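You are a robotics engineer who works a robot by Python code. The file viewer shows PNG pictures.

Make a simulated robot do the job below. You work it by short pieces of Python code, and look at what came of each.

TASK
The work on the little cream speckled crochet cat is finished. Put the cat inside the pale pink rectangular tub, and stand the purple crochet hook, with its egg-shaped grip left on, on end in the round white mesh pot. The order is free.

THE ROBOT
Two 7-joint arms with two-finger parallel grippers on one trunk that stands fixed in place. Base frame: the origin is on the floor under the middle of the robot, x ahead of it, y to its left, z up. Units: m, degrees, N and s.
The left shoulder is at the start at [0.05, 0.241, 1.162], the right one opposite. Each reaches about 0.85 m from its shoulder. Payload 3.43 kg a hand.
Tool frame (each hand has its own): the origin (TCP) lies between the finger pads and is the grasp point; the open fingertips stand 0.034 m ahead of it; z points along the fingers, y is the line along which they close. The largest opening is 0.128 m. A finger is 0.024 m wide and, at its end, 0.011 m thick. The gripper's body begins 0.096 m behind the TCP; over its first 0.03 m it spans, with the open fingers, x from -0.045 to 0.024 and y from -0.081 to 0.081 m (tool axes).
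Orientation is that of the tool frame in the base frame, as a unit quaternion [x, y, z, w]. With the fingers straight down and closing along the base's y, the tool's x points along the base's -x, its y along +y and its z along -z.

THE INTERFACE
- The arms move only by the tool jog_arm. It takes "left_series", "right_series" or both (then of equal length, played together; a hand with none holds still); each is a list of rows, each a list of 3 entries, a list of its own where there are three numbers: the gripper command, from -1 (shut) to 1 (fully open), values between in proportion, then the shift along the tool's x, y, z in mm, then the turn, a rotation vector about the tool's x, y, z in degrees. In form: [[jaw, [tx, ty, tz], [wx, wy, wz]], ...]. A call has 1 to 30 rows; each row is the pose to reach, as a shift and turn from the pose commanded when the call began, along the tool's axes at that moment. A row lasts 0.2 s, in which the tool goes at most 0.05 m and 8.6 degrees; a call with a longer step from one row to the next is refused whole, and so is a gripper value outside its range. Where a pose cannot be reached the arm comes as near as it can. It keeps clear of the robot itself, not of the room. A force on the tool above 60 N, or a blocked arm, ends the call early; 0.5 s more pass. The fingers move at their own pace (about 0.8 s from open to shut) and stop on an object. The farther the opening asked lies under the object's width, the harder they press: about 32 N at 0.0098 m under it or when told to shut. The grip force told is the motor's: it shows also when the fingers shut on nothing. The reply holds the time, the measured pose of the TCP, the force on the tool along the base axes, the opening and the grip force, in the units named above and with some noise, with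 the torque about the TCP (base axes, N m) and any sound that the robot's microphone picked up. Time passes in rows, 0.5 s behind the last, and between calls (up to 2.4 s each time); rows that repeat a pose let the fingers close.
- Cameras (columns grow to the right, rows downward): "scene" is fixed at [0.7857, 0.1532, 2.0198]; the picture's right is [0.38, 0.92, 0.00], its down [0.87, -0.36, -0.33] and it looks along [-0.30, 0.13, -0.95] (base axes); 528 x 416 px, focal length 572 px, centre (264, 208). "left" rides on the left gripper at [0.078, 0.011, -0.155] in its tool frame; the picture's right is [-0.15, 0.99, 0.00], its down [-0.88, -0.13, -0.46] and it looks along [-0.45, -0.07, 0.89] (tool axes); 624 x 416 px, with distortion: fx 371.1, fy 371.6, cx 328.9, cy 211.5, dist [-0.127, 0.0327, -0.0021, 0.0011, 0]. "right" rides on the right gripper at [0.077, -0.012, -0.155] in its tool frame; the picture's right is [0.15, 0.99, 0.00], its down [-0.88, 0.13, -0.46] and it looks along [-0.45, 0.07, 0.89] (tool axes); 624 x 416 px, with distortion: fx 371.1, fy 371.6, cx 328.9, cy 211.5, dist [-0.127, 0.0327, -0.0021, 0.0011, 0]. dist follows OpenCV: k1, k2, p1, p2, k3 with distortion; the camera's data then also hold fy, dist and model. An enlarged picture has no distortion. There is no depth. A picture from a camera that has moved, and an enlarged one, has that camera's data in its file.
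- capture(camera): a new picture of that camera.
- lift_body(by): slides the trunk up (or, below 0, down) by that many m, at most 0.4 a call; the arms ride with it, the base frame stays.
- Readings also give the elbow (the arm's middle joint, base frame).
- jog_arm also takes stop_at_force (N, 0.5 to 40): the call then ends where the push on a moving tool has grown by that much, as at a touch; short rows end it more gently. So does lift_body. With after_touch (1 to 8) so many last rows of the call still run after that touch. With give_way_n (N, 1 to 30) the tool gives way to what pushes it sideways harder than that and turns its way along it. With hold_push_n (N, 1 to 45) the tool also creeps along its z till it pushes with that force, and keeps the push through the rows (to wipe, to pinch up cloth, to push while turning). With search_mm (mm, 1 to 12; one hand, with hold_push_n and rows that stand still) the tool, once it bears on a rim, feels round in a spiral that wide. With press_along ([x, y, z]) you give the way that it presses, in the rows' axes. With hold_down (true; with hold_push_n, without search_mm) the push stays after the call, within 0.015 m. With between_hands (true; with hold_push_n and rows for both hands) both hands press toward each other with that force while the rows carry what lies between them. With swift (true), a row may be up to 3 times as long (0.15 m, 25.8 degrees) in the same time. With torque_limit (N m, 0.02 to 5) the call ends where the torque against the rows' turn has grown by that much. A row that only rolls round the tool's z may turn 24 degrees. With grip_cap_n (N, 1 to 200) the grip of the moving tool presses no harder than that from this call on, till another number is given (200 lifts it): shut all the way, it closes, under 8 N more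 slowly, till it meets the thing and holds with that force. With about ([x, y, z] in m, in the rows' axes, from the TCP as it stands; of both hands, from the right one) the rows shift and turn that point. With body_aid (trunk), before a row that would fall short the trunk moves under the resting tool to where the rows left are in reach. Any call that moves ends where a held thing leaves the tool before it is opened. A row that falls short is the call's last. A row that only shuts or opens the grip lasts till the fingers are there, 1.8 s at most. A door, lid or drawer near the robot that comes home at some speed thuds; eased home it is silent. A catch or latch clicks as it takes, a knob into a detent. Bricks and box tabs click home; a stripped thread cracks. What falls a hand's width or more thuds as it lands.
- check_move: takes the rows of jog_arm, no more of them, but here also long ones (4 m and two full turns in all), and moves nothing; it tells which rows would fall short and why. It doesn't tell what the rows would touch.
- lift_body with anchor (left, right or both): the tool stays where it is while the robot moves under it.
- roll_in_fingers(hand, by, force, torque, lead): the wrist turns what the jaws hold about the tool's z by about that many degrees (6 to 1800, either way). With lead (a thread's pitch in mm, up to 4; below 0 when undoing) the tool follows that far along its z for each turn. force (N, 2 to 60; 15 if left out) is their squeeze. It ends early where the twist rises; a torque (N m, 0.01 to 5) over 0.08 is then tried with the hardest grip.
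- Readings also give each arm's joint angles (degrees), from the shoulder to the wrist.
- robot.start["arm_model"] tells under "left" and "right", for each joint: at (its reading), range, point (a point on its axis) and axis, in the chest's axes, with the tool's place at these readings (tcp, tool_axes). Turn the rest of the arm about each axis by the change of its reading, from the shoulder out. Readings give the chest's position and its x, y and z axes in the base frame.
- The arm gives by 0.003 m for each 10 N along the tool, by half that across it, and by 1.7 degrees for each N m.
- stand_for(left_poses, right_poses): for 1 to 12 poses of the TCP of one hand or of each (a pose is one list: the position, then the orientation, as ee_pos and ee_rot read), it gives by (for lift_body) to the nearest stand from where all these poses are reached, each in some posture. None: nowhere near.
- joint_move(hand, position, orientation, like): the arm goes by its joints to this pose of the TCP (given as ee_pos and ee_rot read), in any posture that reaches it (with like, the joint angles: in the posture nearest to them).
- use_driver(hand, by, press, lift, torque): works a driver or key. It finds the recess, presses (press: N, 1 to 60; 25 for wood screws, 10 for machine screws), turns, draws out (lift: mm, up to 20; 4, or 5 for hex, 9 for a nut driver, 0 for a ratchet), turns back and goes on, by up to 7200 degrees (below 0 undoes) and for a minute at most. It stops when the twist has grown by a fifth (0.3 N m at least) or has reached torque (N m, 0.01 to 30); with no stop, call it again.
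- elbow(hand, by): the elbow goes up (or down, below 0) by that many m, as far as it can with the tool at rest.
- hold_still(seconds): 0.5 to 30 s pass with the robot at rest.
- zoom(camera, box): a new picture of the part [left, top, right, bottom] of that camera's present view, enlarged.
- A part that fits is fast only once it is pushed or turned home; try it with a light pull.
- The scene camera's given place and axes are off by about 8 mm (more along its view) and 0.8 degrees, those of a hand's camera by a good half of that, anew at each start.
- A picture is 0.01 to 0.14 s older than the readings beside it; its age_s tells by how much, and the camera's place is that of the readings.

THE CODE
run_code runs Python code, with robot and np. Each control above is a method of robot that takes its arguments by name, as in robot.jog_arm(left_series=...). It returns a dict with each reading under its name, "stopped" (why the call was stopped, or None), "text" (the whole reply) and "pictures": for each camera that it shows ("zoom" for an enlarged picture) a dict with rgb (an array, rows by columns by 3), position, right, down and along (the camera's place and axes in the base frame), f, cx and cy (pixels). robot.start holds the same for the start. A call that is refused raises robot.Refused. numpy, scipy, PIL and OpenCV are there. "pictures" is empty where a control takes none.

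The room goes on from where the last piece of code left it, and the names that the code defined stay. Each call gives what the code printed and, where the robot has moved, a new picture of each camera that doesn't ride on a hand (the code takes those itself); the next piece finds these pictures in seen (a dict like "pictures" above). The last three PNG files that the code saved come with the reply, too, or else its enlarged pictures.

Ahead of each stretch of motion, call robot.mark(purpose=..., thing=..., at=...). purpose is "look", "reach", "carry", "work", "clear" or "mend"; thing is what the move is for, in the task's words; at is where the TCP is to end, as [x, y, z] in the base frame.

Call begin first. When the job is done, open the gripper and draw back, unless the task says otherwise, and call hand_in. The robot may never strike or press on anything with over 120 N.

Request:
begin()

```text
The code runs in /workdir/runs/start0.
time_s: 0.0
left_ee_pos: [0.3164, 0.4076, 1.0643]
left_ee_rot: [0.0, 1.0, 0.0, 0.0]
left_wrist_force: [-0.7, -0.4, -0.4]
left_torque: [0.02, 0.0, 0.02]
left_width: 0.1278
left_grasp_force: 0.2
left_joint angles: [13.6, 107.8, 3.3, 119.3, 113.7, -96.1, 28.9]
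left_elbow: [0.0453, 0.5358, 1.2601]
right_ee_pos: [0.4378, 0.0417, 1.0537]
right_ee_rot: [0.0, 1.0, 0.0, 0.0]
right_wrist_force: [-0.8, 0.1, -0.4]
right_torque: [-0.04, 0.01, -0.01]
right_width: 0.128
right_grasp_force: 0.0
right_joint angles: [101.5, 3.5, -81.2, 78.7, -80.4, 101.4, -102.9]
right_elbow: [0.3526, -0.2412, 1.2288]
trunk travel left (down, up): [-0.334, 0.067]
chest position: [-0.0003, -0.0001, 1.1629]
chest axes: [[1.0, 0.0, 0.0], [0.0, 1.0, 0.0], [0.0, 0.0, 1.0]]
at 0 s; pictures: scene
```

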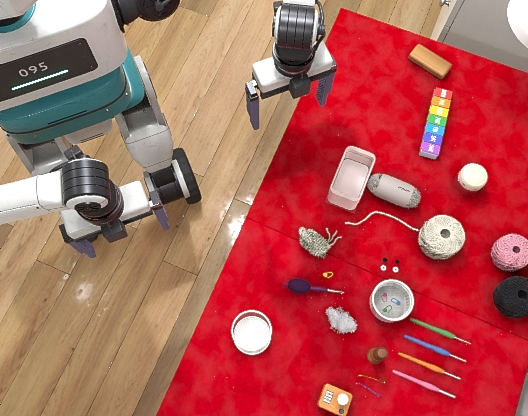

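```python
from PIL import Image
import json
print({k:(v if k not in('pictures','text') else None) for k,v in robot.start.items()})
p=robot.start['pictures']['scene']
print({k:v for k,v in p.items() if k!='rgb'})
def sv(p,n): Image.fromarray(np.asarray(p['rgb']).astype('uint8')).save(n)
z1=robot.zoom(camera='scene',box=[220,130,460,370])['pictures']['zoom']; sv(z1,'z1.png')
print({k:v for k,v in z1.items() if k!='rgb'}, z1['rgb'].shape)
z2=robot.zoom(camera='scene',box=[275,210,365,310])['pictures']['zoom']; sv(z2,'z2.png')
z3=robot.zoom(camera='scene',box=[350,260,438,340])['pictures']['zoom']; sv(z3,'z3.png')
```

```text
{'stopped': None, 'text': None, 'time_s': 0.0, 'left_ee_pos': [0.3164, 0.4076, 1.0643], 'left_ee_rot': [0.0, 1.0, 0.0, 0.0], 'left_wrist_force': [-0.7, -0.4, -0.4], 'left_torque': [0.02, 0.0, 0.02], 'left_width': 0.1278, 'left_grasp_force': 0.2, 'left_joint angles': [13.6, 107.8, 3.3, 119.3, 113.7, -96.1, 28.9], 'left_elbow': [0.0453, 0.5358, 1.2601], 'right_ee_pos': [0.4378, 0.0417, 1.0537], 'right_ee_rot': [0.0, 1.0, 0.0, 0.0], 'right_wrist_force': [-0.8, 0.1, -0.4], 'right_torque': [-0.04, 0.01, -0.01], 'right_width': 0.128, 'right_grasp_force': 0.0, 'right_joint angles': [101.5, 3.5, -81.2, 78.7, -80.4, 101.4, -102.9], 'right_elbow': [0.3526, -0.2412, 1.2288], 'trunk travel left (down, up)': [-0.334, 0.067], 'chest position': [-0.0003, -0.0001, 1.1629], 'chest axes': [[1.0, 0.0, 0.0], [0.0, 1.0, 0.0], [0.0, 0.0, 1.0]], 'pictures': None, 'arm_model': {'left': {'at': [13.62, 107.77, 3.28, 119.26, 113.69, -96.1, 28.92], 'range': [[-66.0, 170.0], [-23.0, 147.0], [-147.0, 147.0], [2.0, 144.0], [-164.0, 164.0], [-115.0, 115.0], [-172.0, 172.0]], 'point': [[0.05, 0.1768, 0.0], [0.05, 0.2412, 0.0], [0.0433, 0.3297, 0.0276], [0.0469, 0.536, 0.0977], [0.1385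, 0.5063, 0.1159], [0.3161, 0.4083, 0.1376], [0.3161, 0.4083, 0.0826]], 'axis': [[0.0, -1.0, 0.0], [0.9719, 0.0, 0.2355], [0.0719, -0.9523, -0.2966], [0.2796, 0.3046, -0.9105], [-0.8704, 0.4806, -0.1065], [-0.4834, -0.8754, -0.0001], [-0.0001, 0.0, 1.0]], 'slides': [False, False, False, False, False, False, False], 'tcp': [0.3161, 0.4083, -0.0984], 'tool_axes': [[-1.0, -0.0002, -0.0001], [-0.0002, 1.0, 0.0], [0.0001, 0.0, -1.0]]}, 'right': {'at': [101.5, 3.45, -81.16, 78.68, -80.4, 101.43, -102.86], 'range': [[-66.0, 170.0], [-23.0, 147.0], [-147.0, 147.0], [2.0, 144.0], [-164.0, 164.0], [-115.0, 115.0], [-172.0, 172.0]], 'point': [[0.05, -0.1767, 0.0], [0.05, -0.2411, 0.0], [0.141, -0.2467, 0.0185], [0.3538, -0.2401, 0.0649], [0.3939, -0.1534, 0.0872], [0.4386, 0.0414, 0.1277], [0.4386, 0.0415, 0.0727]], 'axis': [[0.0, -1.0, 0.0], [0.1993, 0.0, -0.9799], [0.9782, -0.0602, 0.199], [-0.206, -0.1534, 0.9665], [0.2192, 0.9553, 0.1984], [-0.9747, 0.2236, 0.0002], [-0.0002, 0.0003, -1.0]], 'slides': [False, False, False, False, False, False, False], 'tcp': [0.4386, 0.0415, -0.1083], 'tool_axes': [[-1.0, 0.0011, 0.0002], [0.0011, 1.0, 0.0003], [-0.0002, 0.0003, -1.0]]}}}
{'position': array([0.7857, 0.1532, 2.0198]), 'right': array([0.3845, 0.9231, 0.    ]), 'down': array([ 0.8725, -0.3634, -0.3267]), 'along': array([-0.3016,  0.1256, -0.9451]), 'f': 571.5, 'cx': 264.0, 'cy': 208.0, 'age_s': 0.041}
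{'position': array([0.7857, 0.1532, 2.0198]), 'right': array([0.3845, 0.9231, 0.    ]), 'down': array([ 0.8725, -0.3634, -0.3267]), 'along': array([-0.3016,  0.1256, -0.9451]), 'f': 990.6, 'cx': 132.3, 'cy': 135.2, 'age_s': 0.041} (416, 528, 3)
at 0 s; pictures: z1.png, z2.png, z3.png
```

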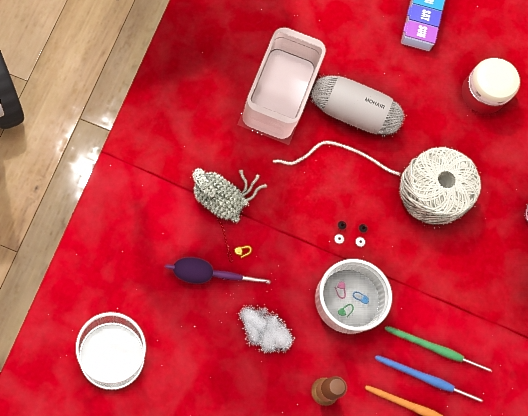

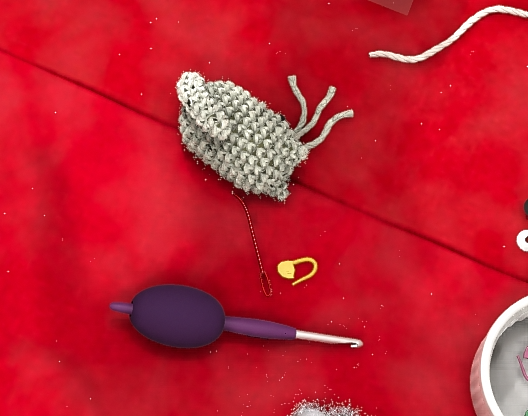

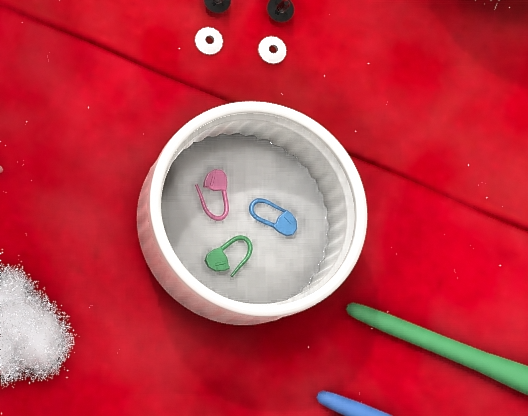

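```python
z4=robot.zoom(camera='scene',box=[215,300,295,364])['pictures']['zoom']; sv(z4,'z1.png')
z5=robot.zoom(camera='scene',box=[310,140,398,215])['pictures']['zoom']; sv(z5,'z2.png')
z6=robot.zoom(camera='scene',box=[355,272,428,330])['pictures']['zoom']; sv(z6,'z3.png')
```

```text
at 0 s; pictures: z1.png, z2.png, z3.png
```

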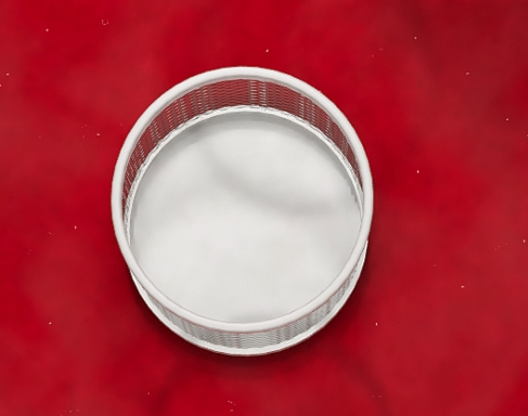

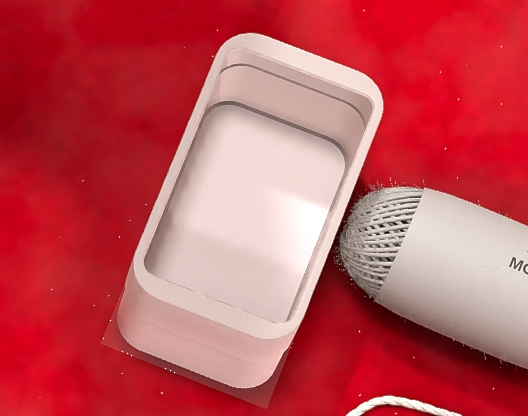

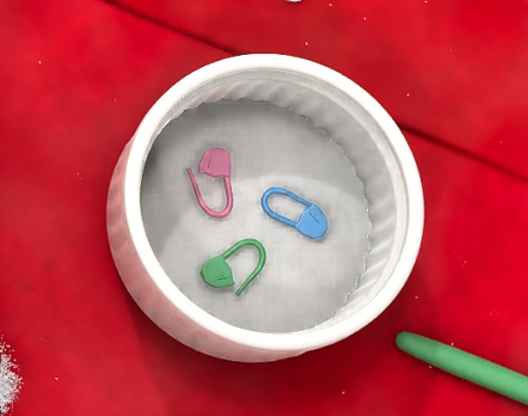

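```python
L0=robot.capture(camera='left')['pictures']['left']; sv(L0,'l.png')
R0=robot.capture(camera='right')['pictures']['right']; sv(R0,'r.png')
for p in (L0,R0): print({k:v for k,v in p.items() if k!='rgb'})
```

```text
{'position': array([0.2385, 0.4214, 1.2189]), 'right': array([ 0.1465,  0.9892, -0.0011]), 'down': array([ 0.8803, -0.1299,  0.4563]), 'along': array([ 0.4513, -0.0677, -0.8898]), 'f': 371.1, 'cx': 328.9, 'cy': 211.5, 'fy': 371.6, 'dist': array([-0.127 ,  0.0327, -0.0021,  0.0011,  0.    ]), 'model': 'radial', 'age_s': 0.048}
{'position': array([0.3604, 0.03  , 1.2106]), 'right': array([-1.462e-01,  9.893e-01, -3.000e-04]), 'down': array([0.8802, 0.1302, 0.4564]), 'along': array([ 0.4515,  0.0665, -0.8898]), 'f': 371.1, 'cx': 328.9, 'cy': 211.5, 'fy': 371.6, 'dist': array([-0.127 ,  0.0327, -0.0021,  0.0011,  0.    ]), 'model': 'radial', 'age_s': 0.048}
at 0 s; pictures: l.png, r.png
```

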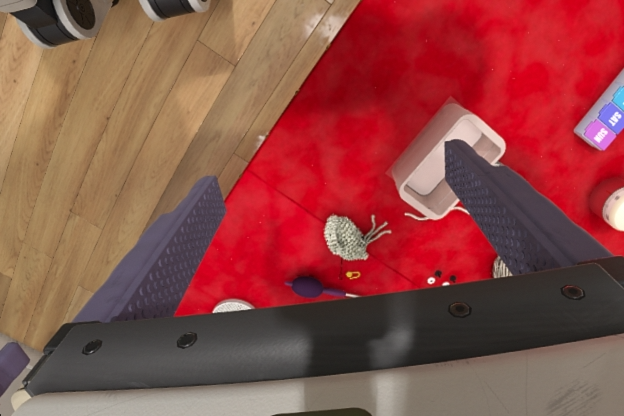

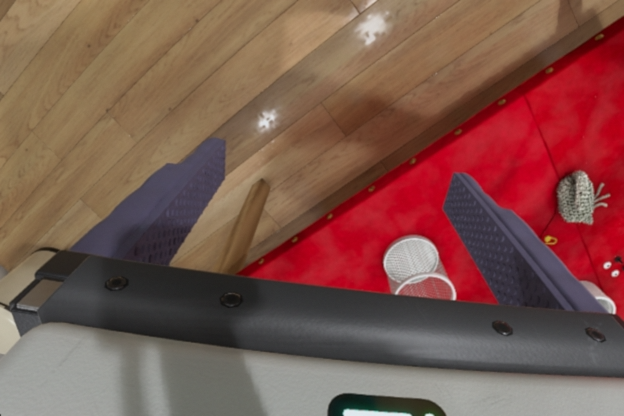

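```python
import cv2
def ray(p,u,v):
    if p.get('dist') is not None and np.any(p['dist']):
        K=np.array([[p['f'],0,p['cx']],[0,p.get('fy',p['f']),p['cy']],[0,0,1.]])
        x,y=cv2.undistortPointsIter(np.array([[[u,v]]],float),K,np.array(p['dist']),None,None,(3,100,1e-9))[0,0]
    else:
        x=(u-p['cx'])/p['f']; y=(v-p['cy'])/p.get('fy',p['f'])
    d=p['along']+x*p['right']+y*p['down']
    return np.array(p['position']),d/np.linalg.norm(d)
def onz(p,u,v,z):
    o,d=ray(p,u,v); return o+d*(z-o[2])/d[2]
def tri(*obs):
    A=np.zeros((3,3));b=np.zeros(3);rs=[]
    for p,u,v in obs:
        o,d=ray(p,u,v);M=np.eye(3)-np.outer(d,d);A+=M;b+=M@o;rs.append((o,M))
    X=np.linalg.solve(A,b)
    return X,[round(float(np.linalg.norm(M@(X-o))),4) for o,M in rs]
def proj(p,X):
    X=np.asarray(X,float)-p['position']
    z=X@p['along'];x=X@p['right']/z;y=X@p['down']/z
    if p.get('dist') is not None:
        k1,k2,p1,p2,k3=p['dist'];r2=x*x+y*y;c=1+k1*r2+k2*r2*r2+k3*r2**3
        x,y=x*c+2*p1*x*y+p2*(r2+2*x*x),y*c+p1*(r2+2*y*y)+2*p2*x*y
    return np.stack([p['cx']+p['f']*x,p['cy']+p.get('fy',p['f'])*y],-1)
np.set_printoptions(precision=4,suppress=True)
Lz=robot.zoom(camera='left',box=[270,195,470,315])['pictures']['zoom']; sv(Lz,'z1.png')
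Rz=robot.zoom(camera='right',box=[474,160,624,290])['pictures']['zoom']; sv(Rz,'z2.png')
Rz2=robot.zoom(camera='right',box=[360,220,490,310])['pictures']['zoom']; sv(Rz2,'z3.png')
for p in (Lz,Rz,Rz2): print({k:v for k,v in p.items() if k!='rgb'})
```

```text
{'position': array([0.2385, 0.4214, 1.2189]), 'right': array([ 0.1465,  0.9892, -0.0011]), 'down': array([ 0.8803, -0.1299,  0.4563]), 'along': array([ 0.4513, -0.0677, -0.8898]), 'f': 1130.2, 'cx': 181.9, 'cy': 69.9, 'age_s': 0.048}
{'position': array([0.3604, 0.03  , 1.2106]), 'right': array([-0.1462,  0.9893, -0.0003]), 'down': array([0.8802, 0.1302, 0.4564]), 'along': array([ 0.4515,  0.0665, -0.8898]), 'f': 1091.4, 'cx': -376.3, 'cy': 161.4, 'age_s': 0.048}
{'position': array([0.3604, 0.03  , 1.2106]), 'right': array([-0.1462,  0.9893, -0.0003]), 'down': array([0.8802, 0.1302, 0.4564]), 'along': array([ 0.4515,  0.0665, -0.8898]), 'f': 1643.9, 'cx': -125.6, 'cy': -37.7, 'age_s': 0.048}
at 0 s; pictures: z1.png, z2.png, z3.png
```

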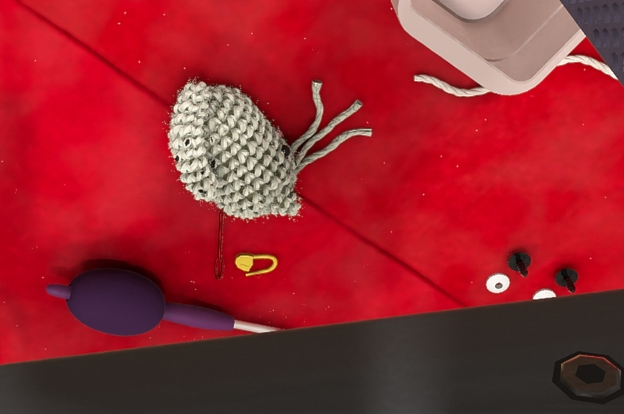

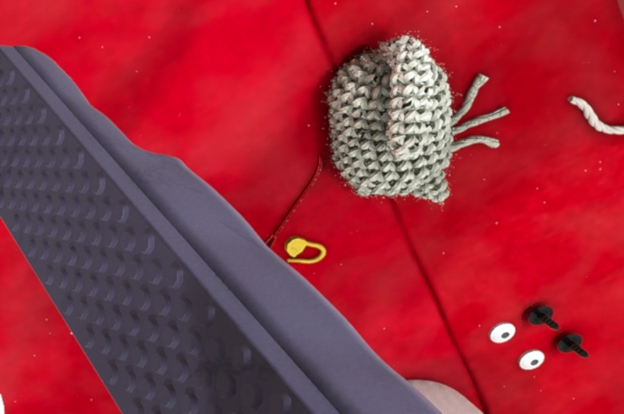

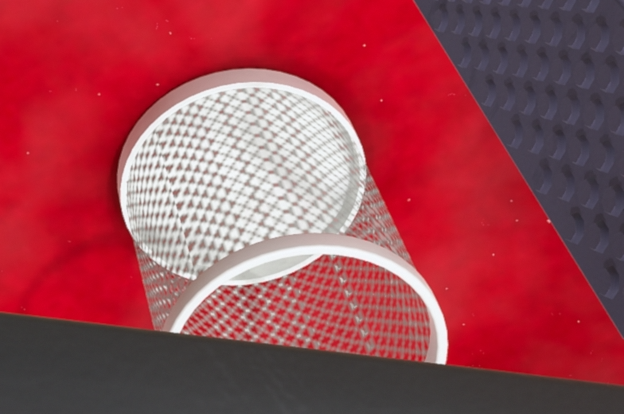

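```python
pts={'yellow':[(z2,286,269),(Lz,244,262),(Rz,295,246)],
'wash1':[(z3,209,41),(Lz,498,283),(Rz,503,333)],
'yarn':[(z2,371,55),(Lz,415,78),(Rz,571,99)],
't1':[(z2,292,76),(Lz,317,81),(Rz,486,76)],
't2':[(z2,332,87),(Lz,361,101),(Rz,508,110)],
't3':[(z2,353,113),(Lz,372,132),(Rz,499,144)],
'ear':[(z2,287,198),(Lz,298,213),(Rz,443,200)],
}
for k,o in pts.items():
    print(k,tri(*o),'LR',tri(*o[1:]),'SL',tri(*o[:2])[0],'SR',tri(o[0],o[2])[0])
print('butt',tri((z2,110,307),(Lz,47,290)))
print('egg',tri((z2,177,316),(Lz,116,301)))
print('neck',tri((z2,297,334),(Lz,234,323)))
```

```text
yellow (array([0.5851, 0.3939, 0.7567]), [0.0073, 0.0073, 0.0034]) LR (array([0.5927, 0.401 , 0.7473]), [0.0006, 0.0006]) SL [0.5833 0.3945 0.7557] SR [0.5836 0.3855 0.767 ]
wash1 (array([0.6195, 0.5215, 0.755 ]), [0.0061, 0.0065, 0.0033]) LR (array([0.6268, 0.5302, 0.7465]), [0.0012, 0.0012]) SL [0.618  0.5221 0.7534] SR [0.6188 0.5133 0.7629]
yarn (array([0.4929, 0.4862, 0.7567]), [0.0055, 0.0058, 0.0037]) LR (array([0.4985, 0.4936, 0.7474]), [0.0006, 0.0006]) SL [0.4906 0.4865 0.7581] SR [0.493  0.4786 0.7642]
t1 (array([0.4875, 0.4409, 0.7575]), [0.0062, 0.0061, 0.0037]) LR (array([0.493 , 0.4478, 0.7485]), [0.0008, 0.0008]) SL [0.4854 0.4414 0.7579] SR [0.4876 0.4327 0.7669]
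t2 (array([0.5015, 0.4596, 0.7569]), [0.0067, 0.0068, 0.004]) LR (array([0.5077, 0.4676, 0.7471]), [0.0009, 0.0009]) SL [0.4993 0.4601 0.757 ] SR [0.5016 0.4505 0.7669]
t3 (array([0.5189, 0.4639, 0.7569]), [0.0063, 0.0064, 0.0033]) LR (array([0.5246, 0.4714, 0.7483]), [0.0007, 0.0007]) SL [0.5171 0.4643 0.7564] SR [0.5188 0.4555 0.7659]
ear (array([0.5452, 0.4192, 0.7798]), [0.0197, 0.0116, 0.0094]) LR (array([0.5437, 0.4307, 0.78  ]), [0.0004, 0.0004]) SL [0.5501 0.4171 0.764 ] SR [0.5444 0.4044 0.7972]
butt (array([0.5707, 0.2969, 0.7751]), [0.0082, 0.0082])
egg (array([0.5872, 0.3283, 0.7691]), [0.0078, 0.0078])
neck (array([0.6184, 0.3847, 0.7591]), [0.0072, 0.0072])
at 0 s; pictures: none, as the robot has not moved
```

```python
from scipy.spatial.transform import Rotation as Rot, Slerp
from scipy.optimize import least_squares
names=['yellow','wash1','yarn','t1','t2','t3']
Xs={k:tri(*pts[k][1:])[0] for k in names}
def corr(p,x):
    q=dict(p);R=Rot.from_rotvec(x[3:6]).as_matrix()
    q['position']=p['position']+x[:3]
    for a in('right','down','along'): q[a]=R@p[a]
    return q
def res(x):
    r=[]
    for k in names:
        p,u,v=pts[k][0]; r+=list((proj(corr(p,x),Xs[k])-[u,v])/p['f']*1.3/0.001)
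    return np.r_[r,x[:3]/0.008,x[3:]/0.012]
xs=least_squares(res,np.zeros(6)).x;print(xs,res(xs))
S=lambda p:corr(p,xs)
T=0.746
for n,(u,v,z) in dict(butt=(110,307,T+.016),egg=(177,316,T+.015),e0=(130,310,T+.015),e1=(225,324,T+.015),ea=(181,284,T+.015),eb=(174,348,T+.015),neck=(297,334,T+.008),tip=(362,344,T+.003)).items(): print(n,onz(S(z2),u,v,z))
print('butt',tri((S(z2),110,307),(Lz,47,290)))
print('egg',tri((S(z2),177,316),(Lz,116,301)))
print('neck',tri((S(z2),297,334),(Lz,234,323)))
Lt=robot.zoom(camera='left',box=[370,90,530,230])['pictures']['zoom']; sv(Lt,'z1.png')
Sc=robot.zoom(camera='scene',box=[292,218,350,264])['pictures']['zoom']; sv(Sc,'z2.png')
Lc=robot.zoom(camera='left',box=[305,203,409,273])['pictures']['zoom']; sv(Lc,'z3.png')
```

```text
[ 0.0027  0.003  -0.0004  0.0084 -0.0088  0.0102] [ 0.5121  0.5683 -0.11   -0.1966 -0.9134  0.5297 -0.5145 -0.1262  1.0775
  0.1684 -0.0059 -0.9251  0.3416  0.3784 -0.0451  0.7005 -0.7356  0.8464]
butt [0.578 0.302 0.762]
egg [0.5957 0.3335 0.761 ]
e0 [0.5833 0.3114 0.761 ]
e1 [0.6092 0.3556 0.761 ]
ea [0.5805 0.3423 0.761 ]
eb [0.6109 0.3253 0.761 ]
neck [0.6276 0.3905 0.754 ]
tip [0.645  0.4217 0.749 ]
butt (array([0.5792, 0.3019, 0.7678]), [0.0006, 0.0006])
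egg (array([0.5959, 0.3338, 0.7616]), [0.0004, 0.0004])
neck (array([0.6273, 0.391 , 0.7514]), [0.0, 0.0])
at 0 s; pictures: z1.png, z2.png, z3.png
```

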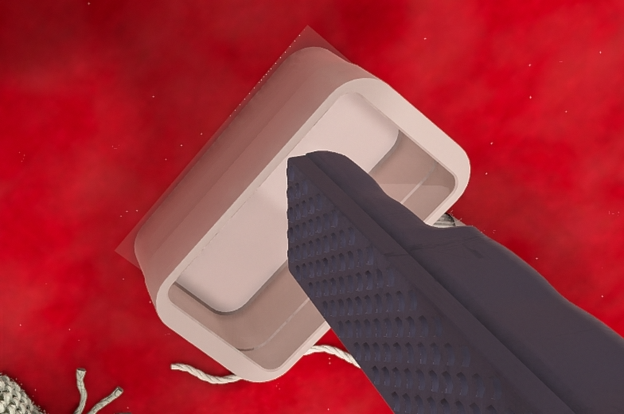

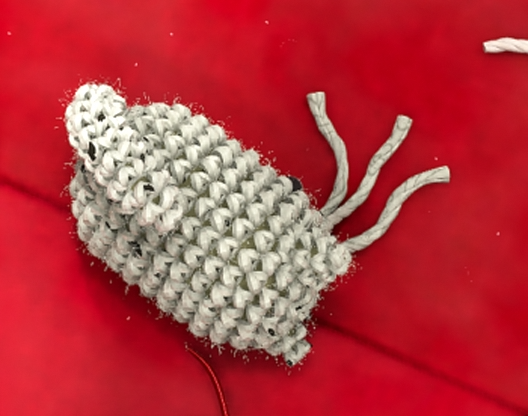

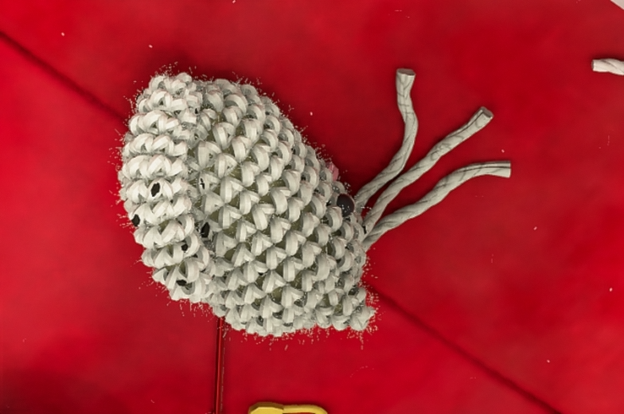

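```python
from scipy import ndimage as ndi
def catmask(p,seed,k=9):
    a=np.asarray(p['rgb']).astype(float)
    m=(a[...,1]>0.62*a[...,0])
    m=ndi.binary_closing(m,iterations=2);m=ndi.binary_fill_holes(m)
    m=cv2.morphologyEx(m.astype('uint8'),cv2.MORPH_OPEN,cv2.getStructuringElement(cv2.MORPH_ELLIPSE,(k,k)))
    l,n=ndi.label(m);return l==l[seed[1],seed[0]]
views=[(S(Sc),catmask(Sc,(200,230),27)),(Lc,catmask(Lc,(240,200),29)),(Rz,catmask(Rz,(390,130),17))]
g=np.stack(np.meshgrid(np.arange(.45,.6,.001),np.arange(.33,.48,.001),np.arange(T,.84,.001),indexing='ij'),-1).reshape(-1,3)
ok=np.ones(len(g),bool)
for p,m in views:
    uv=np.round(proj(p,g)).astype(int);ins=(uv[:,0]>=0)&(uv[:,0]<m.shape[1])&(uv[:,1]>=0)&(uv[:,1]<m.shape[0])
    o=np.zeros(len(g),bool);o[ins]=m[uv[ins,1],uv[ins,0]];ok&=o
H=g[ok];print(H.mean(0),H.min(0),H.max(0))
c=H.mean(0);w,V=np.linalg.eigh(np.cov(H[:,:2].T));print(V,np.degrees(np.arctan2(V[1,1],V[0,1])))
ax=V[:,1]*np.sign(V[0,1]);ay=np.array([-ax[1],ax[0]])
for z in np.arange(T+.002,.82,.006):
    h=H[abs(H[:,2]-z)<.0006]
    if len(h): a=(h[:,:2]-c[:2])@ax;b=(h[:,:2]-c[:2])@ay;print(round(z,3),np.round([a.min(),a.max(),b.min(),b.max()],3))
# tub
print('tub corners')
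print(tri((S(z5),232,36),(Lt,358,78)),tri((S(z5),380,90),(Lt,470,170)),tri((S(z5),291,335),(Lt,262,382)),tri((S(z5),135,280),(Lt,157,305)))
print('base',tri((S(z5),102,343),(Lt,115,251)))
```

```text
[0.5149 0.4019 0.7699] [0.475 0.375 0.746] [0.557 0.438 0.818]
[[ 0.5228 -0.8525]
 [-0.8525 -0.5228]] -148.4827980982197
0.748 [-0.028  0.043 -0.019  0.026]
0.754 [-0.032  0.042 -0.021  0.024]
0.76 [-0.036  0.041 -0.023  0.024]
0.766 [-0.04   0.038 -0.024  0.023]
0.772 [-0.041  0.04  -0.025  0.021]
0.778 [-0.04   0.038 -0.022  0.019]
0.784 [-0.039  0.035 -0.02   0.016]
0.79 [-0.039  0.027 -0.017  0.012]
0.796 [-0.038  0.02  -0.015  0.009]
0.802 [-0.038  0.014 -0.012  0.005]
0.808 [-0.037  0.001 -0.01   0.002]
0.814 [-0.032 -0.012 -0.007 -0.002]
tub corners
(array([0.3469, 0.5595, 0.8155]), [0.0001, 0.0001]) (array([0.3911, 0.6067, 0.8121]), [0.0009, 0.0009]) (array([0.4756, 0.5244, 0.8135]), [0.0024, 0.0024]) (array([0.4307, 0.4781, 0.8144]), [0.0004, 0.0004])
base (array([0.4316, 0.4702, 0.7471]), [0.0006, 0.0006])
at 0 s; pictures: none, as the robot has not moved
```

```python
def circ_res(p,uvs,c,z,r):
    return [np.linalg.norm(onz(p,u,v,z)[:2]-c)-r for u,v in uvs]
rimS=[(111,205),(374,200),(243,66),(243,333),(150,105),(336,106)]
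rimR=[(310,248),(447,350),(170,330),(400,272),(230,268)]
baseR=[(117,178),(250,68),(150,108),(320,88)]
baseS=[(243,356),(180,337),(320,326)]
def r(x):
    return np.r_[circ_res(S(z4),rimS,x[:2],x[2],x[3]),circ_res(Rz2,rimR,x[:2],x[2],x[3]),circ_res(Rz2,baseR,x[:2],x[5],x[4]),circ_res(S(z4),baseS,x[:2],x[5],x[4])]
f=least_squares(r,[.63,.16,.84,.04,.04,T]);print(f.x,f.fun)
u=np.array([.0842,-.0818]);u/=np.linalg.norm(u);v=np.array([-u[1],u[0]]);tc=np.array([.411,.542])
for n,q in dict(l1=(215,80),l2=(148,252),r1=(369,118),r2=(298,305),t1=(250,49),t2=(355,88),b1=(160,281),b2=(265,321),ol=(170,170),orr=(345,215),ot=(310,53),ob=(215,319)).items():
    X=onz(S(z5),*q,.814)[:2]-tc;print(n,round(X@u,4),round(X@v,4))
Rc=robot.zoom(camera='right',box=[535,162,624,232])['pictures']['zoom']; sv(Rc,'z1.png')
Sh=robot.zoom(camera='scene',box=[280,260,350,315])['pictures']['zoom']; sv(Sh,'z2.png')
Sg=robot.zoom(camera='scene',box=[225,20,365,140])['pictures']['zoom']; sv(Sg,'z3.png')
```

```text
[0.656  0.1971 0.8443 0.0408 0.0404 0.7478] [ 0.0002  0.0001 -0.0002  0.0004 -0.     -0.0003  0.      0.0004 -0.0004
 -0.0007  0.0006 -0.0004  0.0002 -0.0006  0.0007  0.0003  0.0003 -0.0006]
l1 -0.0374 -0.032
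l2 0.0453 -0.0316
r1 -0.0455 0.0329
r2 0.0438 0.0325
t1 -0.0563 -0.0232
t2 -0.0562 0.0231
b1 0.0553 -0.0228
b2 0.0554 0.0224
ol 0.0078 -0.0356
orr -0.0008 0.0376
ot -0.0641 0.0006
ob 0.0623 0.0034
at 0 s; pictures: z1.png, z2.png, z3.png
```

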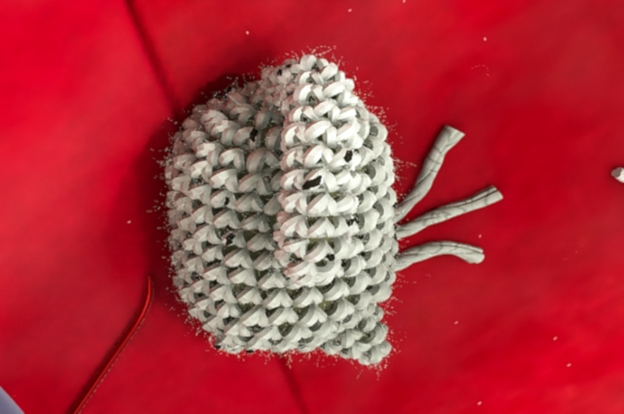

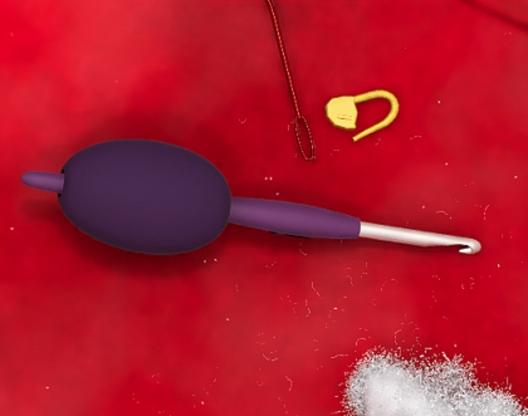

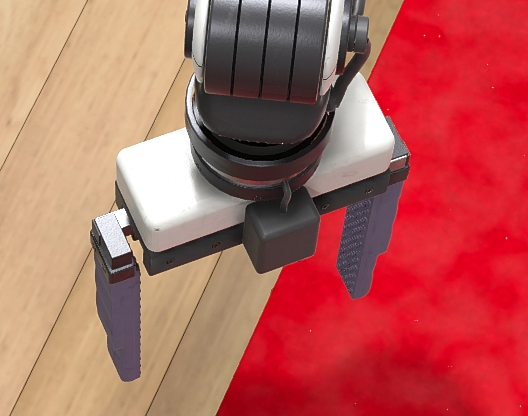

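```python
A=[(92,150),(148,188),(138,163),(135,246),(296,184),(271,332)]
B=[(155,189),(136,220),(185,247),(205,230),(182,283),(345,204)]
C=[(313,182),(349,156),(326,258),(253,134),(231,238),(218,200)]
for b in B:
  for c_ in C:
    X,e=tri((Lc,*b),(Rc,*c_))
    if e[0]<.0014: print('LR',b,c_,X,e,proj(S(Sc),X))
print('eye',tri((S(Sc),296,184),(Lc,345,204)))
print('ear',tri((S(Sc),345,262),(Lc,368,322),(Rc,383,358)))
print('tailroot',tri((S(Sc),95,110),(Lc,165,105),(Rc,310,85)))
print('tailend',tri((S(Sc),165,205),(Lc,185,270),(Rc,315,262)))
st=robot.start
def pose(r,h='left'): return np.array(r[h+'_ee_pos']),Rot.from_quat(r[h+'_ee_rot'])
P0,Q0=pose(st)
F1=robot.zoom(camera='left',box=[420,120,620,280])['pictures']['zoom']; sv(F1,'z1.png')
F2=robot.zoom(camera='left',box=[70,165,270,325])['pictures']['zoom']; sv(F2,'z2.png')
for F,n,s in((F1,'z1.png',1),(F2,'z2.png',-1)):
    im=np.ascontiguousarray(F['rgb']).astype('uint8').copy()
    for z in (.034,.024,.014,0,-.02,-.04):
        a,b=[tuple(np.round(proj(F,P0+Q0.apply([x,s*.064,z]))).astype(int)) for x in(-.012,.012)]
        cv2.line(im,a,b,(0,255,0),1)
    Image.fromarray(im).save(n)
```

```text
LR (155, 189) (349, 156) [0.4899 0.3861 0.7936] [0.0002, 0.0002] [102.0836 117.5794]
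LR (136, 220) (313, 182) [0.497  0.3806 0.7943] [0.0001, 0.0001] [ 93.2692 150.083 ]
LR (136, 220) (218, 200) [0.5112 0.3787 0.7723] [0.0008, 0.0008] [101.9071 228.1639]
LR (185, 247) (231, 238) [0.5217 0.3889 0.7693] [0.0003, 0.0003] [155.4466 254.4029]
LR (182, 283) (326, 258) [0.5129 0.389  0.7983] [0.0002, 0.0002] [151.3064 191.285 ]
eye (array([0.5172, 0.4292, 0.7658]), [0.0005, 0.0005])
ear (array([0.5429, 0.4304, 0.7801]), [0.0007, 0.0005, 0.0007])
tailroot (array([0.4818, 0.3896, 0.7694]), [0.0003, 0.0001, 0.0004])
tailend (array([0.5153, 0.391 , 0.7922]), [0.001, 0.0023, 0.0014])
at 0 s; pictures: z1.png, z2.png
```

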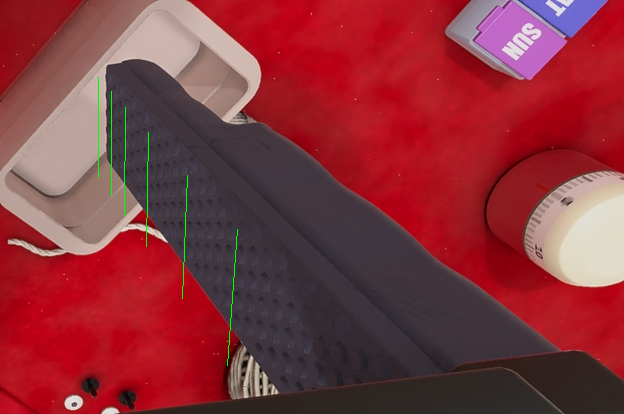

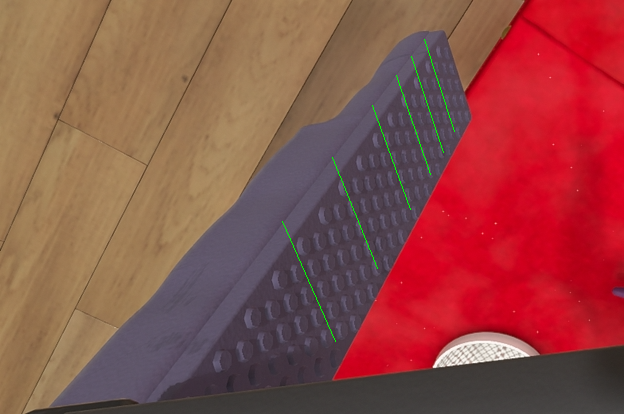

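```python
DOWN=Rot.from_quat([0,1,0,0])
def yawR(d): return Rot.from_euler('z',d,degrees=True)
cmd={'p':np.array([0.3161,0.4080,1.0644]),'R':DOWN,'w':0.128}
def torow(p,R,w):
    return [float(np.clip(w/0.064-1,-1,1)),[float(x) for x in cmd['R'].inv().apply(p-cmd['p'])*1000],[float(x) for x in (cmd['R'].inv()*R).as_rotvec(degrees=True)]]
def ease(n):
    t=(np.arange(n)+.5)/n; v=np.minimum(1,np.minimum(t,1-t)/0.25+0.1); return np.cumsum(v)/v.sum()
def line(p,R,w,n):
    p=np.array(p,float);sl=Slerp([0,1],Rot.concatenate([cmd['R'],R]))
    return [(cmd['p']+(p-cmd['p'])*s,sl(min(s,1.)),cmd['w']+(w-cmd['w'])*s) for s in ease(n)]
def steps(ps):
    q=[(cmd['p'],cmd['R'],0)]+ps
    return max(np.linalg.norm(a[0]-b[0]) for a,b in zip(q,q[1:])),max(np.degrees((a[1].inv()*b[1]).magnitude()) for a,b in zip(q,q[1:]))
def go(ps,**kw):
    r=robot.jog_arm(left_series=[torow(*x) for x in ps],**kw)
    if r['stopped']: 
        cmd['p'],cmd['R']=pose(r)
        cmd['w']=ps[-1][2]
    else: cmd['p'],cmd['R'],cmd['w']=ps[-1]
    print(r['text']); return r
def chk(ps):
    print(steps(ps)); r=robot.check_move(left_series=[torow(*x) for x in ps]); print(r['text']); return r
ps=line([0.513,0.401,0.868],yawR(31.5)*DOWN,0.076,9)
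chk(ps)
robot.mark(purpose='reach',thing='crochet cat',at=[0.513,0.401,0.795])
r1=go(ps)
c1=robot.capture(camera='left');L1=c1['pictures']['left'];sv(L1,'l.png')
L1z=robot.zoom(camera='left',box=[240,110,435,240])['pictures']['zoom'];sv(L1z,'z1.png')
```

```text
(np.float64(0.03875759497723174), np.float64(4.388544891640869))
every row is in reach
time_s: 2.3
left_ee_pos: [0.5141, 0.4005, 0.8671]
left_ee_rot: [-0.27, 0.963, -0.002, 0.001]
left_wrist_force: [0.3, 0.4, 0.1]
left_torque: [0.03, 0.02, 0.03]
left_width: 0.0756
left_grasp_force: 0.0
left_joint angles: [-61.3, 136.0, 28.2, 79.6, 122.7, -57.1, 45.7]
left_elbow: [0.2596, 0.4501, 1.2581]
right_ee_pos: [0.4378, 0.0417, 1.0538]
right_ee_rot: [0.0, 1.0, 0.0, 0.0]
right_wrist_force: [-0.3, -0.7, 0.4]
right_torque: [0.0, 0.01, 0.02]
right_width: 0.128
right_grasp_force: 0.0
right_joint angles: [101.5, 3.5, -81.2, 78.7, -80.4, 101.4, -102.9]
right_elbow: [0.3526, -0.2412, 1.2288]
left joints allow a turn about the tool's z of: [220.0, -130.0]
trunk travel left (down, up): [-0.334, 0.067]
chest position: [-0.0003, -0.0001, 1.1629]
chest axes: [[1.0, 0.0, 0.0], [0.0, 1.0, 0.0], [0.0, 0.0, 1.0]]
at 2 s; pictures: scene, l.png, z1.png
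```

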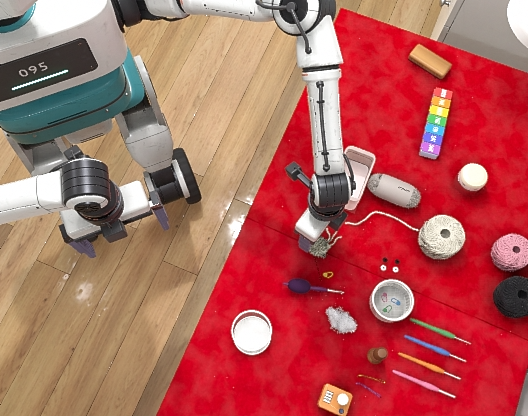

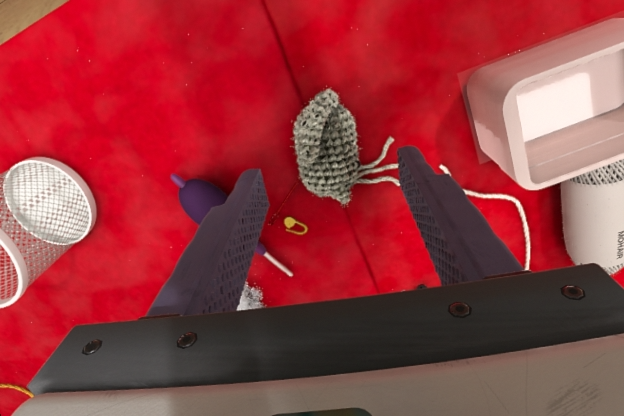

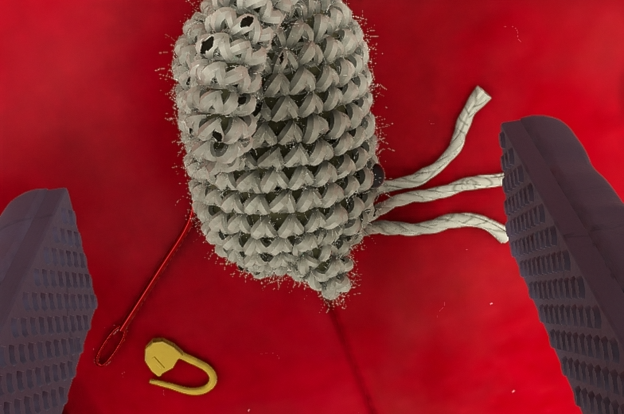

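```python
L1c=robot.zoom(camera='left',box=[240,80,430,210])['pictures']['zoom'];sv(L1c,'z1.png')
L1t=robot.zoom(camera='left',box=[440,10,624,200])['pictures']['zoom'];sv(L1t,'z2.png')
L1h=robot.zoom(camera='left',box=[0,130,310,330])['pictures']['zoom'];sv(L1h,'z3.png')
for p in (L1,L1z,L1c,L1t,L1h): print({k:v for k,v in p.items() if k!='rgb'})
```

```text
{'position': array([0.4414, 0.3714, 1.023 ]), 'right': array([-0.3892,  0.9212, -0.0037]), 'down': array([0.8196, 0.3481, 0.455 ]), 'along': array([ 0.4204,  0.174 , -0.8905]), 'f': 371.1, 'cx': 328.9, 'cy': 211.5, 'fy': 371.6, 'dist': array([-0.127 ,  0.0327, -0.0021,  0.0011,  0.    ]), 'model': 'radial', 'age_s': 0.018}
{'position': array([0.4414, 0.3714, 1.023 ]), 'right': array([-0.3892,  0.9212, -0.0037]), 'down': array([0.8196, 0.3481, 0.455 ]), 'along': array([ 0.4204,  0.174 , -0.8905]), 'f': 1164.8, 'cx': 284.4, 'cy': 323.4, 'age_s': 0.018}
{'position': array([0.4414, 0.3714, 1.023 ]), 'right': array([-0.3892,  0.9212, -0.0037]), 'down': array([0.8196, 0.3481, 0.455 ]), 'along': array([ 0.4204,  0.174 , -0.8905]), 'f': 1156.5, 'cx': 292.6, 'cy': 418.2, 'age_s': 0.018}
{'position': array([0.4414, 0.3714, 1.023 ]), 'right': array([-0.3892,  0.9212, -0.0037]), 'down': array([0.8196, 0.3481, 0.455 ]), 'along': array([ 0.4204,  0.174 , -0.8905]), 'f': 729.9, 'cx': -111.2, 'cy': 436.5, 'age_s': 0.018}
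{'position': array([0.4414, 0.3714, 1.023 ]), 'right': array([-0.3892,  0.9212, -0.0037]), 'down': array([0.8196, 0.3481, 0.455 ]), 'along': array([ 0.4204,  0.174 , -0.8905]), 'f': 663.8, 'cx': 657.6, 'cy': 167.6, 'age_s': 0.018}
at 2 s; pictures: z1.png, z2.png, z3.png
```

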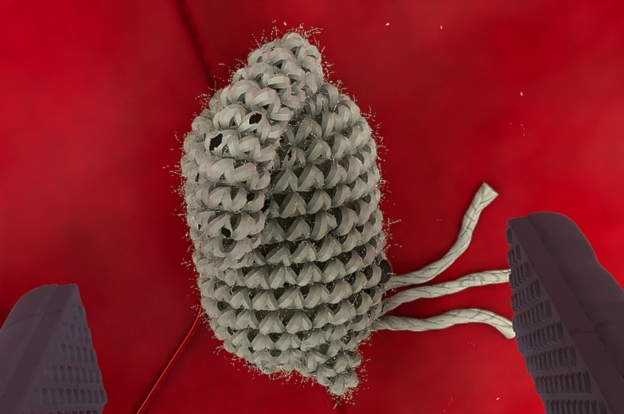

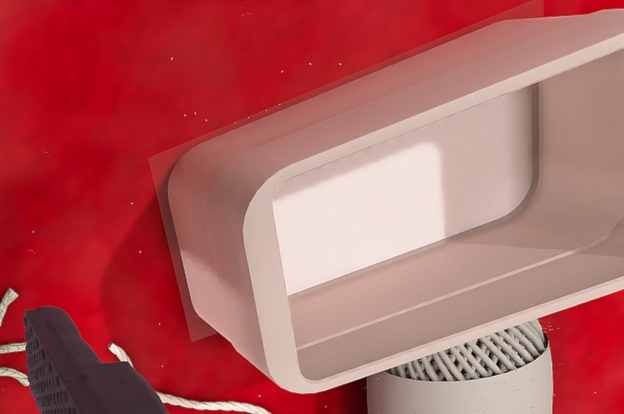

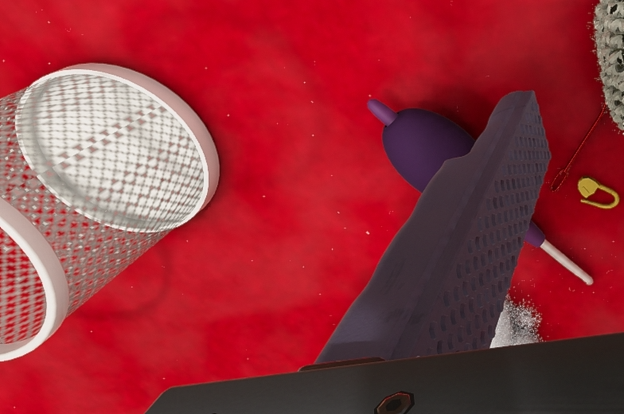

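```python
def cc(p,x):
    B=np.stack([p['right'],p['down'],p['along']],1);q=dict(p)
    q['position']=p['position']+B@x[:3];B2=B@Rot.from_rotvec(x[3:6]).as_matrix()
    q['right'],q['down'],q['along']=B2.T;return q
OB={'yellow':[(0,z2,286,269),(1,Lz,244,262),(2,Rz,295,246),(1,L1z,161,356)],
'wash1':[(0,z3,209,41),(1,Lz,498,283),(2,Rz,503,333)],
'yarn':[(0,z2,371,55),(1,Lz,415,78),(2,Rz,571,99),(1,L1t,111,346)],
't1':[(0,z2,292,76),(1,Lz,317,81),(2,Rz,486,76),(1,L1c,491,188)],
't2':[(0,z2,332,87),(1,Lz,361,101),(2,Rz,508,110)],
't3':[(0,z2,353,113),(1,Lz,372,132),(2,Rz,499,144)],
'sA':[(1,Lc,155,189),(2,Rc,349,156),(1,L1c,255,118)],
'sB':[(1,Lc,136,220),(2,Rc,313,182),(0,Sc,92,150),(1,L1c,215,142)],
'sC':[(1,Lc,182,283),(2,Rc,326,258),(0,Sc,148,188),(1,L1c,227,232)],
'tb1':[(0,z5,102,343),(1,Lt,115,251),(1,L1t,149,159)],
'tb2':[(0,z5,266,408),(1,L1t,192,342)],
'butt':[(0,Sh,22,179),(1,Lz,47,290),(1,L1h,370,101)],
'neck':[(0,Sh,360,229),(1,Lz,234,323),(1,L1h,542,243)],
'tip':[(0,Sh,481,246),(1,L1h,592,283)]}
def BA():
    ks=list(OB);X0=np.array([tri(*[o[1:] for o in OB[k]])[0] for k in ks])
    def r(x):
        C=x[:18].reshape(3,6);X=x[19:].reshape(-1,3);e=[]
        for k,Xi in zip(ks,X):
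            for c,p,u_,v_ in OB[k]:
                e+=list((proj(cc(p,C[c]),Xi)-[u_,v_])/p['f']*np.linalg.norm(Xi-p['position'])/0.0008)
        for F,uv,s in((F1,(107,112),1),(F2,(457,75),-1)):
            e+=list((proj(cc(F,C[1]),P0+Q0.apply([0,s*(.064+x[18]),.034]))-uv)/F['f']*.21/0.0006)
        sg=np.array([[.006,.006,.012,.01,.01,.01],[.003,.003,.005,.006,.006,.006],[.003,.003,.005,.006,.006,.006]])
        return np.r_[e,(C/sg).ravel(),x[18]/.001]
    f=least_squares(r,np.r_[np.zeros(19),X0.ravel()])
    print('rms',np.sqrt(np.mean(f.fun**2)),f.x[18]);print(f.x[:18].reshape(3,6))
    return f.x[:18].reshape(3,6),dict(zip(ks,f.x[19:].reshape(-1,3)))
CC,PX=BA()
for k in PX: print(k,PX[k])
S=lambda p:cc(p,CC[0]);L=lambda p:cc(p,CC[1]);R_=lambda p:cc(p,CC[2])
views=[(S(Sc),catmask(Sc,(200,230),27)),(L(Lc),catmask(Lc,(240,200),29)),(R_(Rc),catmask(Rc,(280,200),27)),(L(L1c),catmask(L1c,(290,220),29))]
ok=np.ones(len(g),bool)
for p,m in views:
    uv=np.round(proj(p,g)).astype(int);ins=(uv[:,0]>=0)&(uv[:,0]<m.shape[1])&(uv[:,1]>=0)&(uv[:,1]<m.shape[0])
    o=np.zeros(len(g),bool);o[ins]=m[uv[ins,1],uv[ins,0]];ok&=o
H=g[ok];print(H.mean(0))
import matplotlib;matplotlib.use('Agg');import matplotlib.pyplot as plt
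fig,axs=plt.subplots(2,4,figsize=(14,7))
for a_,z in zip(axs.ravel(),[.752,.758,.764,.770,.776,.782,.788,.794]):
    h=H[abs(H[:,2]-z)<.0006];q=yawR(31.5).inv().apply(h-[.513,.401,0]);a_.plot(q[:,0],q[:,1],'.');a_.set_title(z);a_.set_xlim(-.05,.05);a_.set_ylim(-.04,.04);a_.set_aspect(1);a_.grid()
plt.tight_layout();plt.savefig('h.png',dpi=70)
```

```text
rms 0.39048505578198744 -0.00010196640659050487
[[ 0.0022  0.0019 -0.0027 -0.0084  0.0078 -0.01  ]
 [-0.0031  0.002  -0.0027 -0.0063  0.0007  0.0071]
 [-0.0018  0.0021  0.0007 -0.0033 -0.0035  0.0007]]
yellow [0.5974 0.3967 0.7499]
wash1 [0.6326 0.5264 0.7484]
yarn [0.5041 0.491  0.7477]
t1 [0.4985 0.4447 0.7491]
t2 [0.5129 0.4637 0.7486]
t3 [0.5304 0.4681 0.749 ]
sA [0.4946 0.3822 0.7952]
sB [0.5017 0.3768 0.7958]
sC [0.5172 0.385  0.8002]
tb1 [0.437  0.4675 0.7474]
tb2 [0.49   0.52   0.7488]
butt [0.5835 0.2978 0.77  ]
neck [0.6326 0.3865 0.7551]
tip [0.6501 0.4183 0.7504]
[0.5202 0.3985 0.7708]
Traceback (most recent call last):
  File "code12", line 43, in <module>
    import matplotlib;matplotlib.use('Agg');import matplotlib.pyplot as plt
    ^^^^^^^^^^^^^^^^^
ModuleNotFoundError: No module named 'matplotlib'
at 2 s; pictures: none, as the robot has not moved
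```

```python
T=0.747
cc0=np.array([.520,.398,0])
tiles=[]
for z in [.752,.758,.764,.770,.776,.782,.788,.794]:
    h=H[abs(H[:,2]-z)<.0006];q=yawR(31.5).inv().apply(h-cc0)
    im=np.full((240,300,3),255,'uint8')
    for a_,b_ in q[:,:2]: cv2.circle(im,(int(150+a_*3000),int(120-b_*3000)),2,(90,90,200),-1)
    for k in range(0,300,30): cv2.line(im,(k,0),(k,239),(0,0,0) if k==150 else (200,200,200),1)
    for k in range(0,240,30): cv2.line(im,(0,k),(299,k),(0,0,0) if k==120 else (200,200,200),1)
    cv2.putText(im,str(z),(5,15),0,.5,(0,0,0));tiles.append(im)
Image.fromarray(np.vstack([np.hstack(tiles[:4]),np.hstack(tiles[4:])])).save('h.png')
h=H[(H[:,2]>.76)&(H[:,2]<.78)]
for y in range(16,46,4):
    q=yawR(y).inv().apply(h-cc0);print(y,q[:,1].min(),q[:,1].max(),np.ptp(q[:,1]))
print('needle',onz(S(z2),237,196,T+.001),onz(S(z2),269,296,T+.001))
# tub rim fit
def rr(p,uv,z,x): 
    X=onz(p,*uv,z)[:2]-x[:2];c_,s_=np.cos(x[2]),np.sin(x[2]);return X@[c_,s_],X@[-s_,c_]
E=[(S(z5),(215,80),1,-1),(S(z5),(148,252),1,-1),(S(z5),(369,118),1,1),(S(z5),(298,305),1,1),(S(z5),(250,49),0,-1),(S(z5),(355,88),0,-1),(S(z5),(160,281),0,1),(S(z5),(265,321),0,1),
(L(L1t),(300,176),1,-1),(L(L1t),(531,84),1,-1),(L(L1t),(274,205),0,1),(L(L1t),(297,358),0,1),(L(L1t),(330,377),1,1),(L(L1t),(600,283),1,1),
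(L(Lt),(180,273),1,-1),(L(Lt),(330,103),1,-1),(L(Lt),(370,102),0,-1),(L(Lt),(448,170),0,-1),(L(Lt),(172,303),0,1),(L(Lt),(250,360),0,1)]
f=least_squares(lambda x:[rr(p,uv,x[3],x)[i]-s*x[4+i] for p,uv,i,s in E],[.415,.54,-.77,.814,.056,.032]);tub=f.x;print(tub,np.degrees(tub[2]),f.fun)
```

```text
16 -0.024441529382762263 0.029375249392098936 0.0538167787748612
20 -0.023747967853782248 0.027845307386812936 0.051593275240595184
24 -0.022938708612555998 0.02628622597154166 0.04922493458409766
28 -0.022353667485037417 0.025024017564697302 0.04737768504973472
32 -0.022789187462777315 0.023743573958547017 0.04653276142132433
36 -0.023960371755646286 0.024257513471683704 0.04821788522732999
40 -0.025015709892726397 0.02486594961676959 0.04988165950949598
44 -0.025949174005779497 0.02535324135483908 0.05130241536061858
needle [0.5497 0.3888 0.748 ] [0.6072 0.3825 0.748 ]
[ 0.4162  0.5397 -0.7785  0.8146  0.0551  0.0326] -44.60197244952528 [ 0.0001  0.0007 -0.0002 -0.0002 -0.0003 -0.0004  0.001   0.0008  0.0004
  0.0004 -0.0013 -0.0003  0.0002  0.0002 -0.0007 -0.0009 -0.0001  0.0008
 -0.0004  0.0003]
at 2 s; pictures: h.png
```

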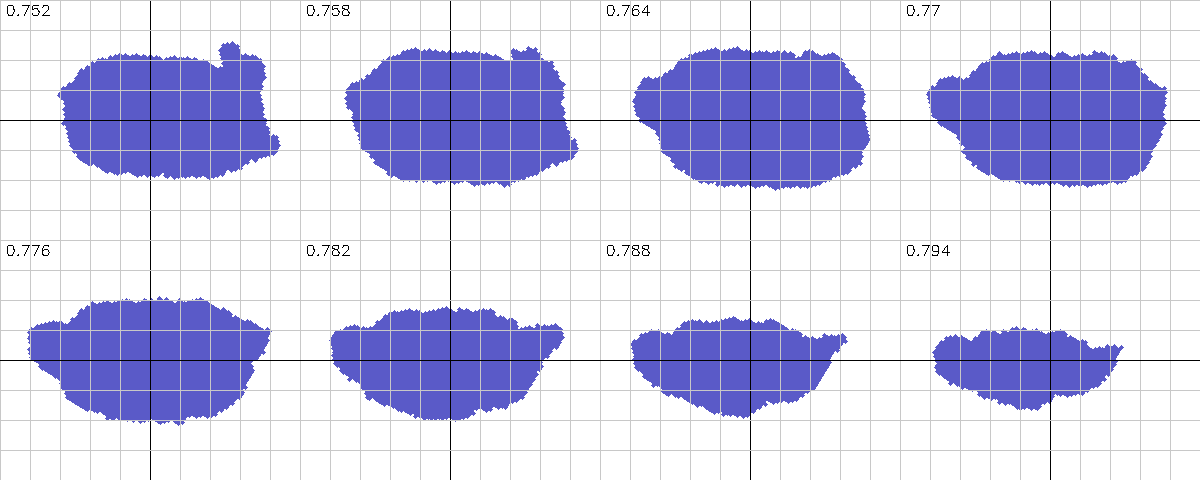

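```python
gp=[0.5198,0.3987,0.795]
robot.mark(purpose='reach',thing='crochet cat',at=gp)
ps=line(gp,yawR(31.5)*DOWN,0.062,5)
ps.append((ps[-1][0],ps[-1][1],0.0))
r2=go(ps,grip_cap_n=14)
L2=robot.capture(camera='left')['pictures']['left'];sv(L2,'l.png')
```

```text
time_s: 3.6
left_ee_pos: [0.5195, 0.399, 0.8095]
left_ee_rot: [-0.271, 0.963, 0.001, 0.0]
left_wrist_force: [0.2, 0.3, -0.5]
left_torque: [0.0, 0.03, 0.01]
left_width: 0.0639
left_grasp_force: 0.1
left_joint angles: [-66.6, 146.7, 15.0, 75.2, 139.7, -44.1, 37.2]
left_elbow: [0.2945, 0.4072, 1.2479]
left hand out of reach, approached as far as the arm can: row 4 (row 4: joint 1, 2 at its end (1 is at the shoulder); short by 0.005 m and 0.0 degrees)
right_ee_pos: [0.4376, 0.042, 1.0542]
right_ee_rot: [-0.001, 1.0, 0.0, 0.0]
right_wrist_force: [-0.2, 0.3, -0.1]
right_torque: [-0.01, 0.01, -0.03]
right_width: 0.128
right_grasp_force: 0.1
right_joint angles: [101.5, 3.5, -81.2, 78.7, -80.4, 101.4, -102.8]
right_elbow: [0.3538, -0.2416, 1.2305]
left joints allow a turn about the tool's z of: [210.0, -130.0]
trunk travel left (down, up): [-0.334, 0.067]
chest position: [-0.0002, 0.0016, 1.1633]
chest axes: [[1.0, 0.0, 0.0001], [0.0, 1.0, -0.0002], [-0.0001, 0.0002, 1.0]]
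at 4 s; pictures: scene, l.png
```

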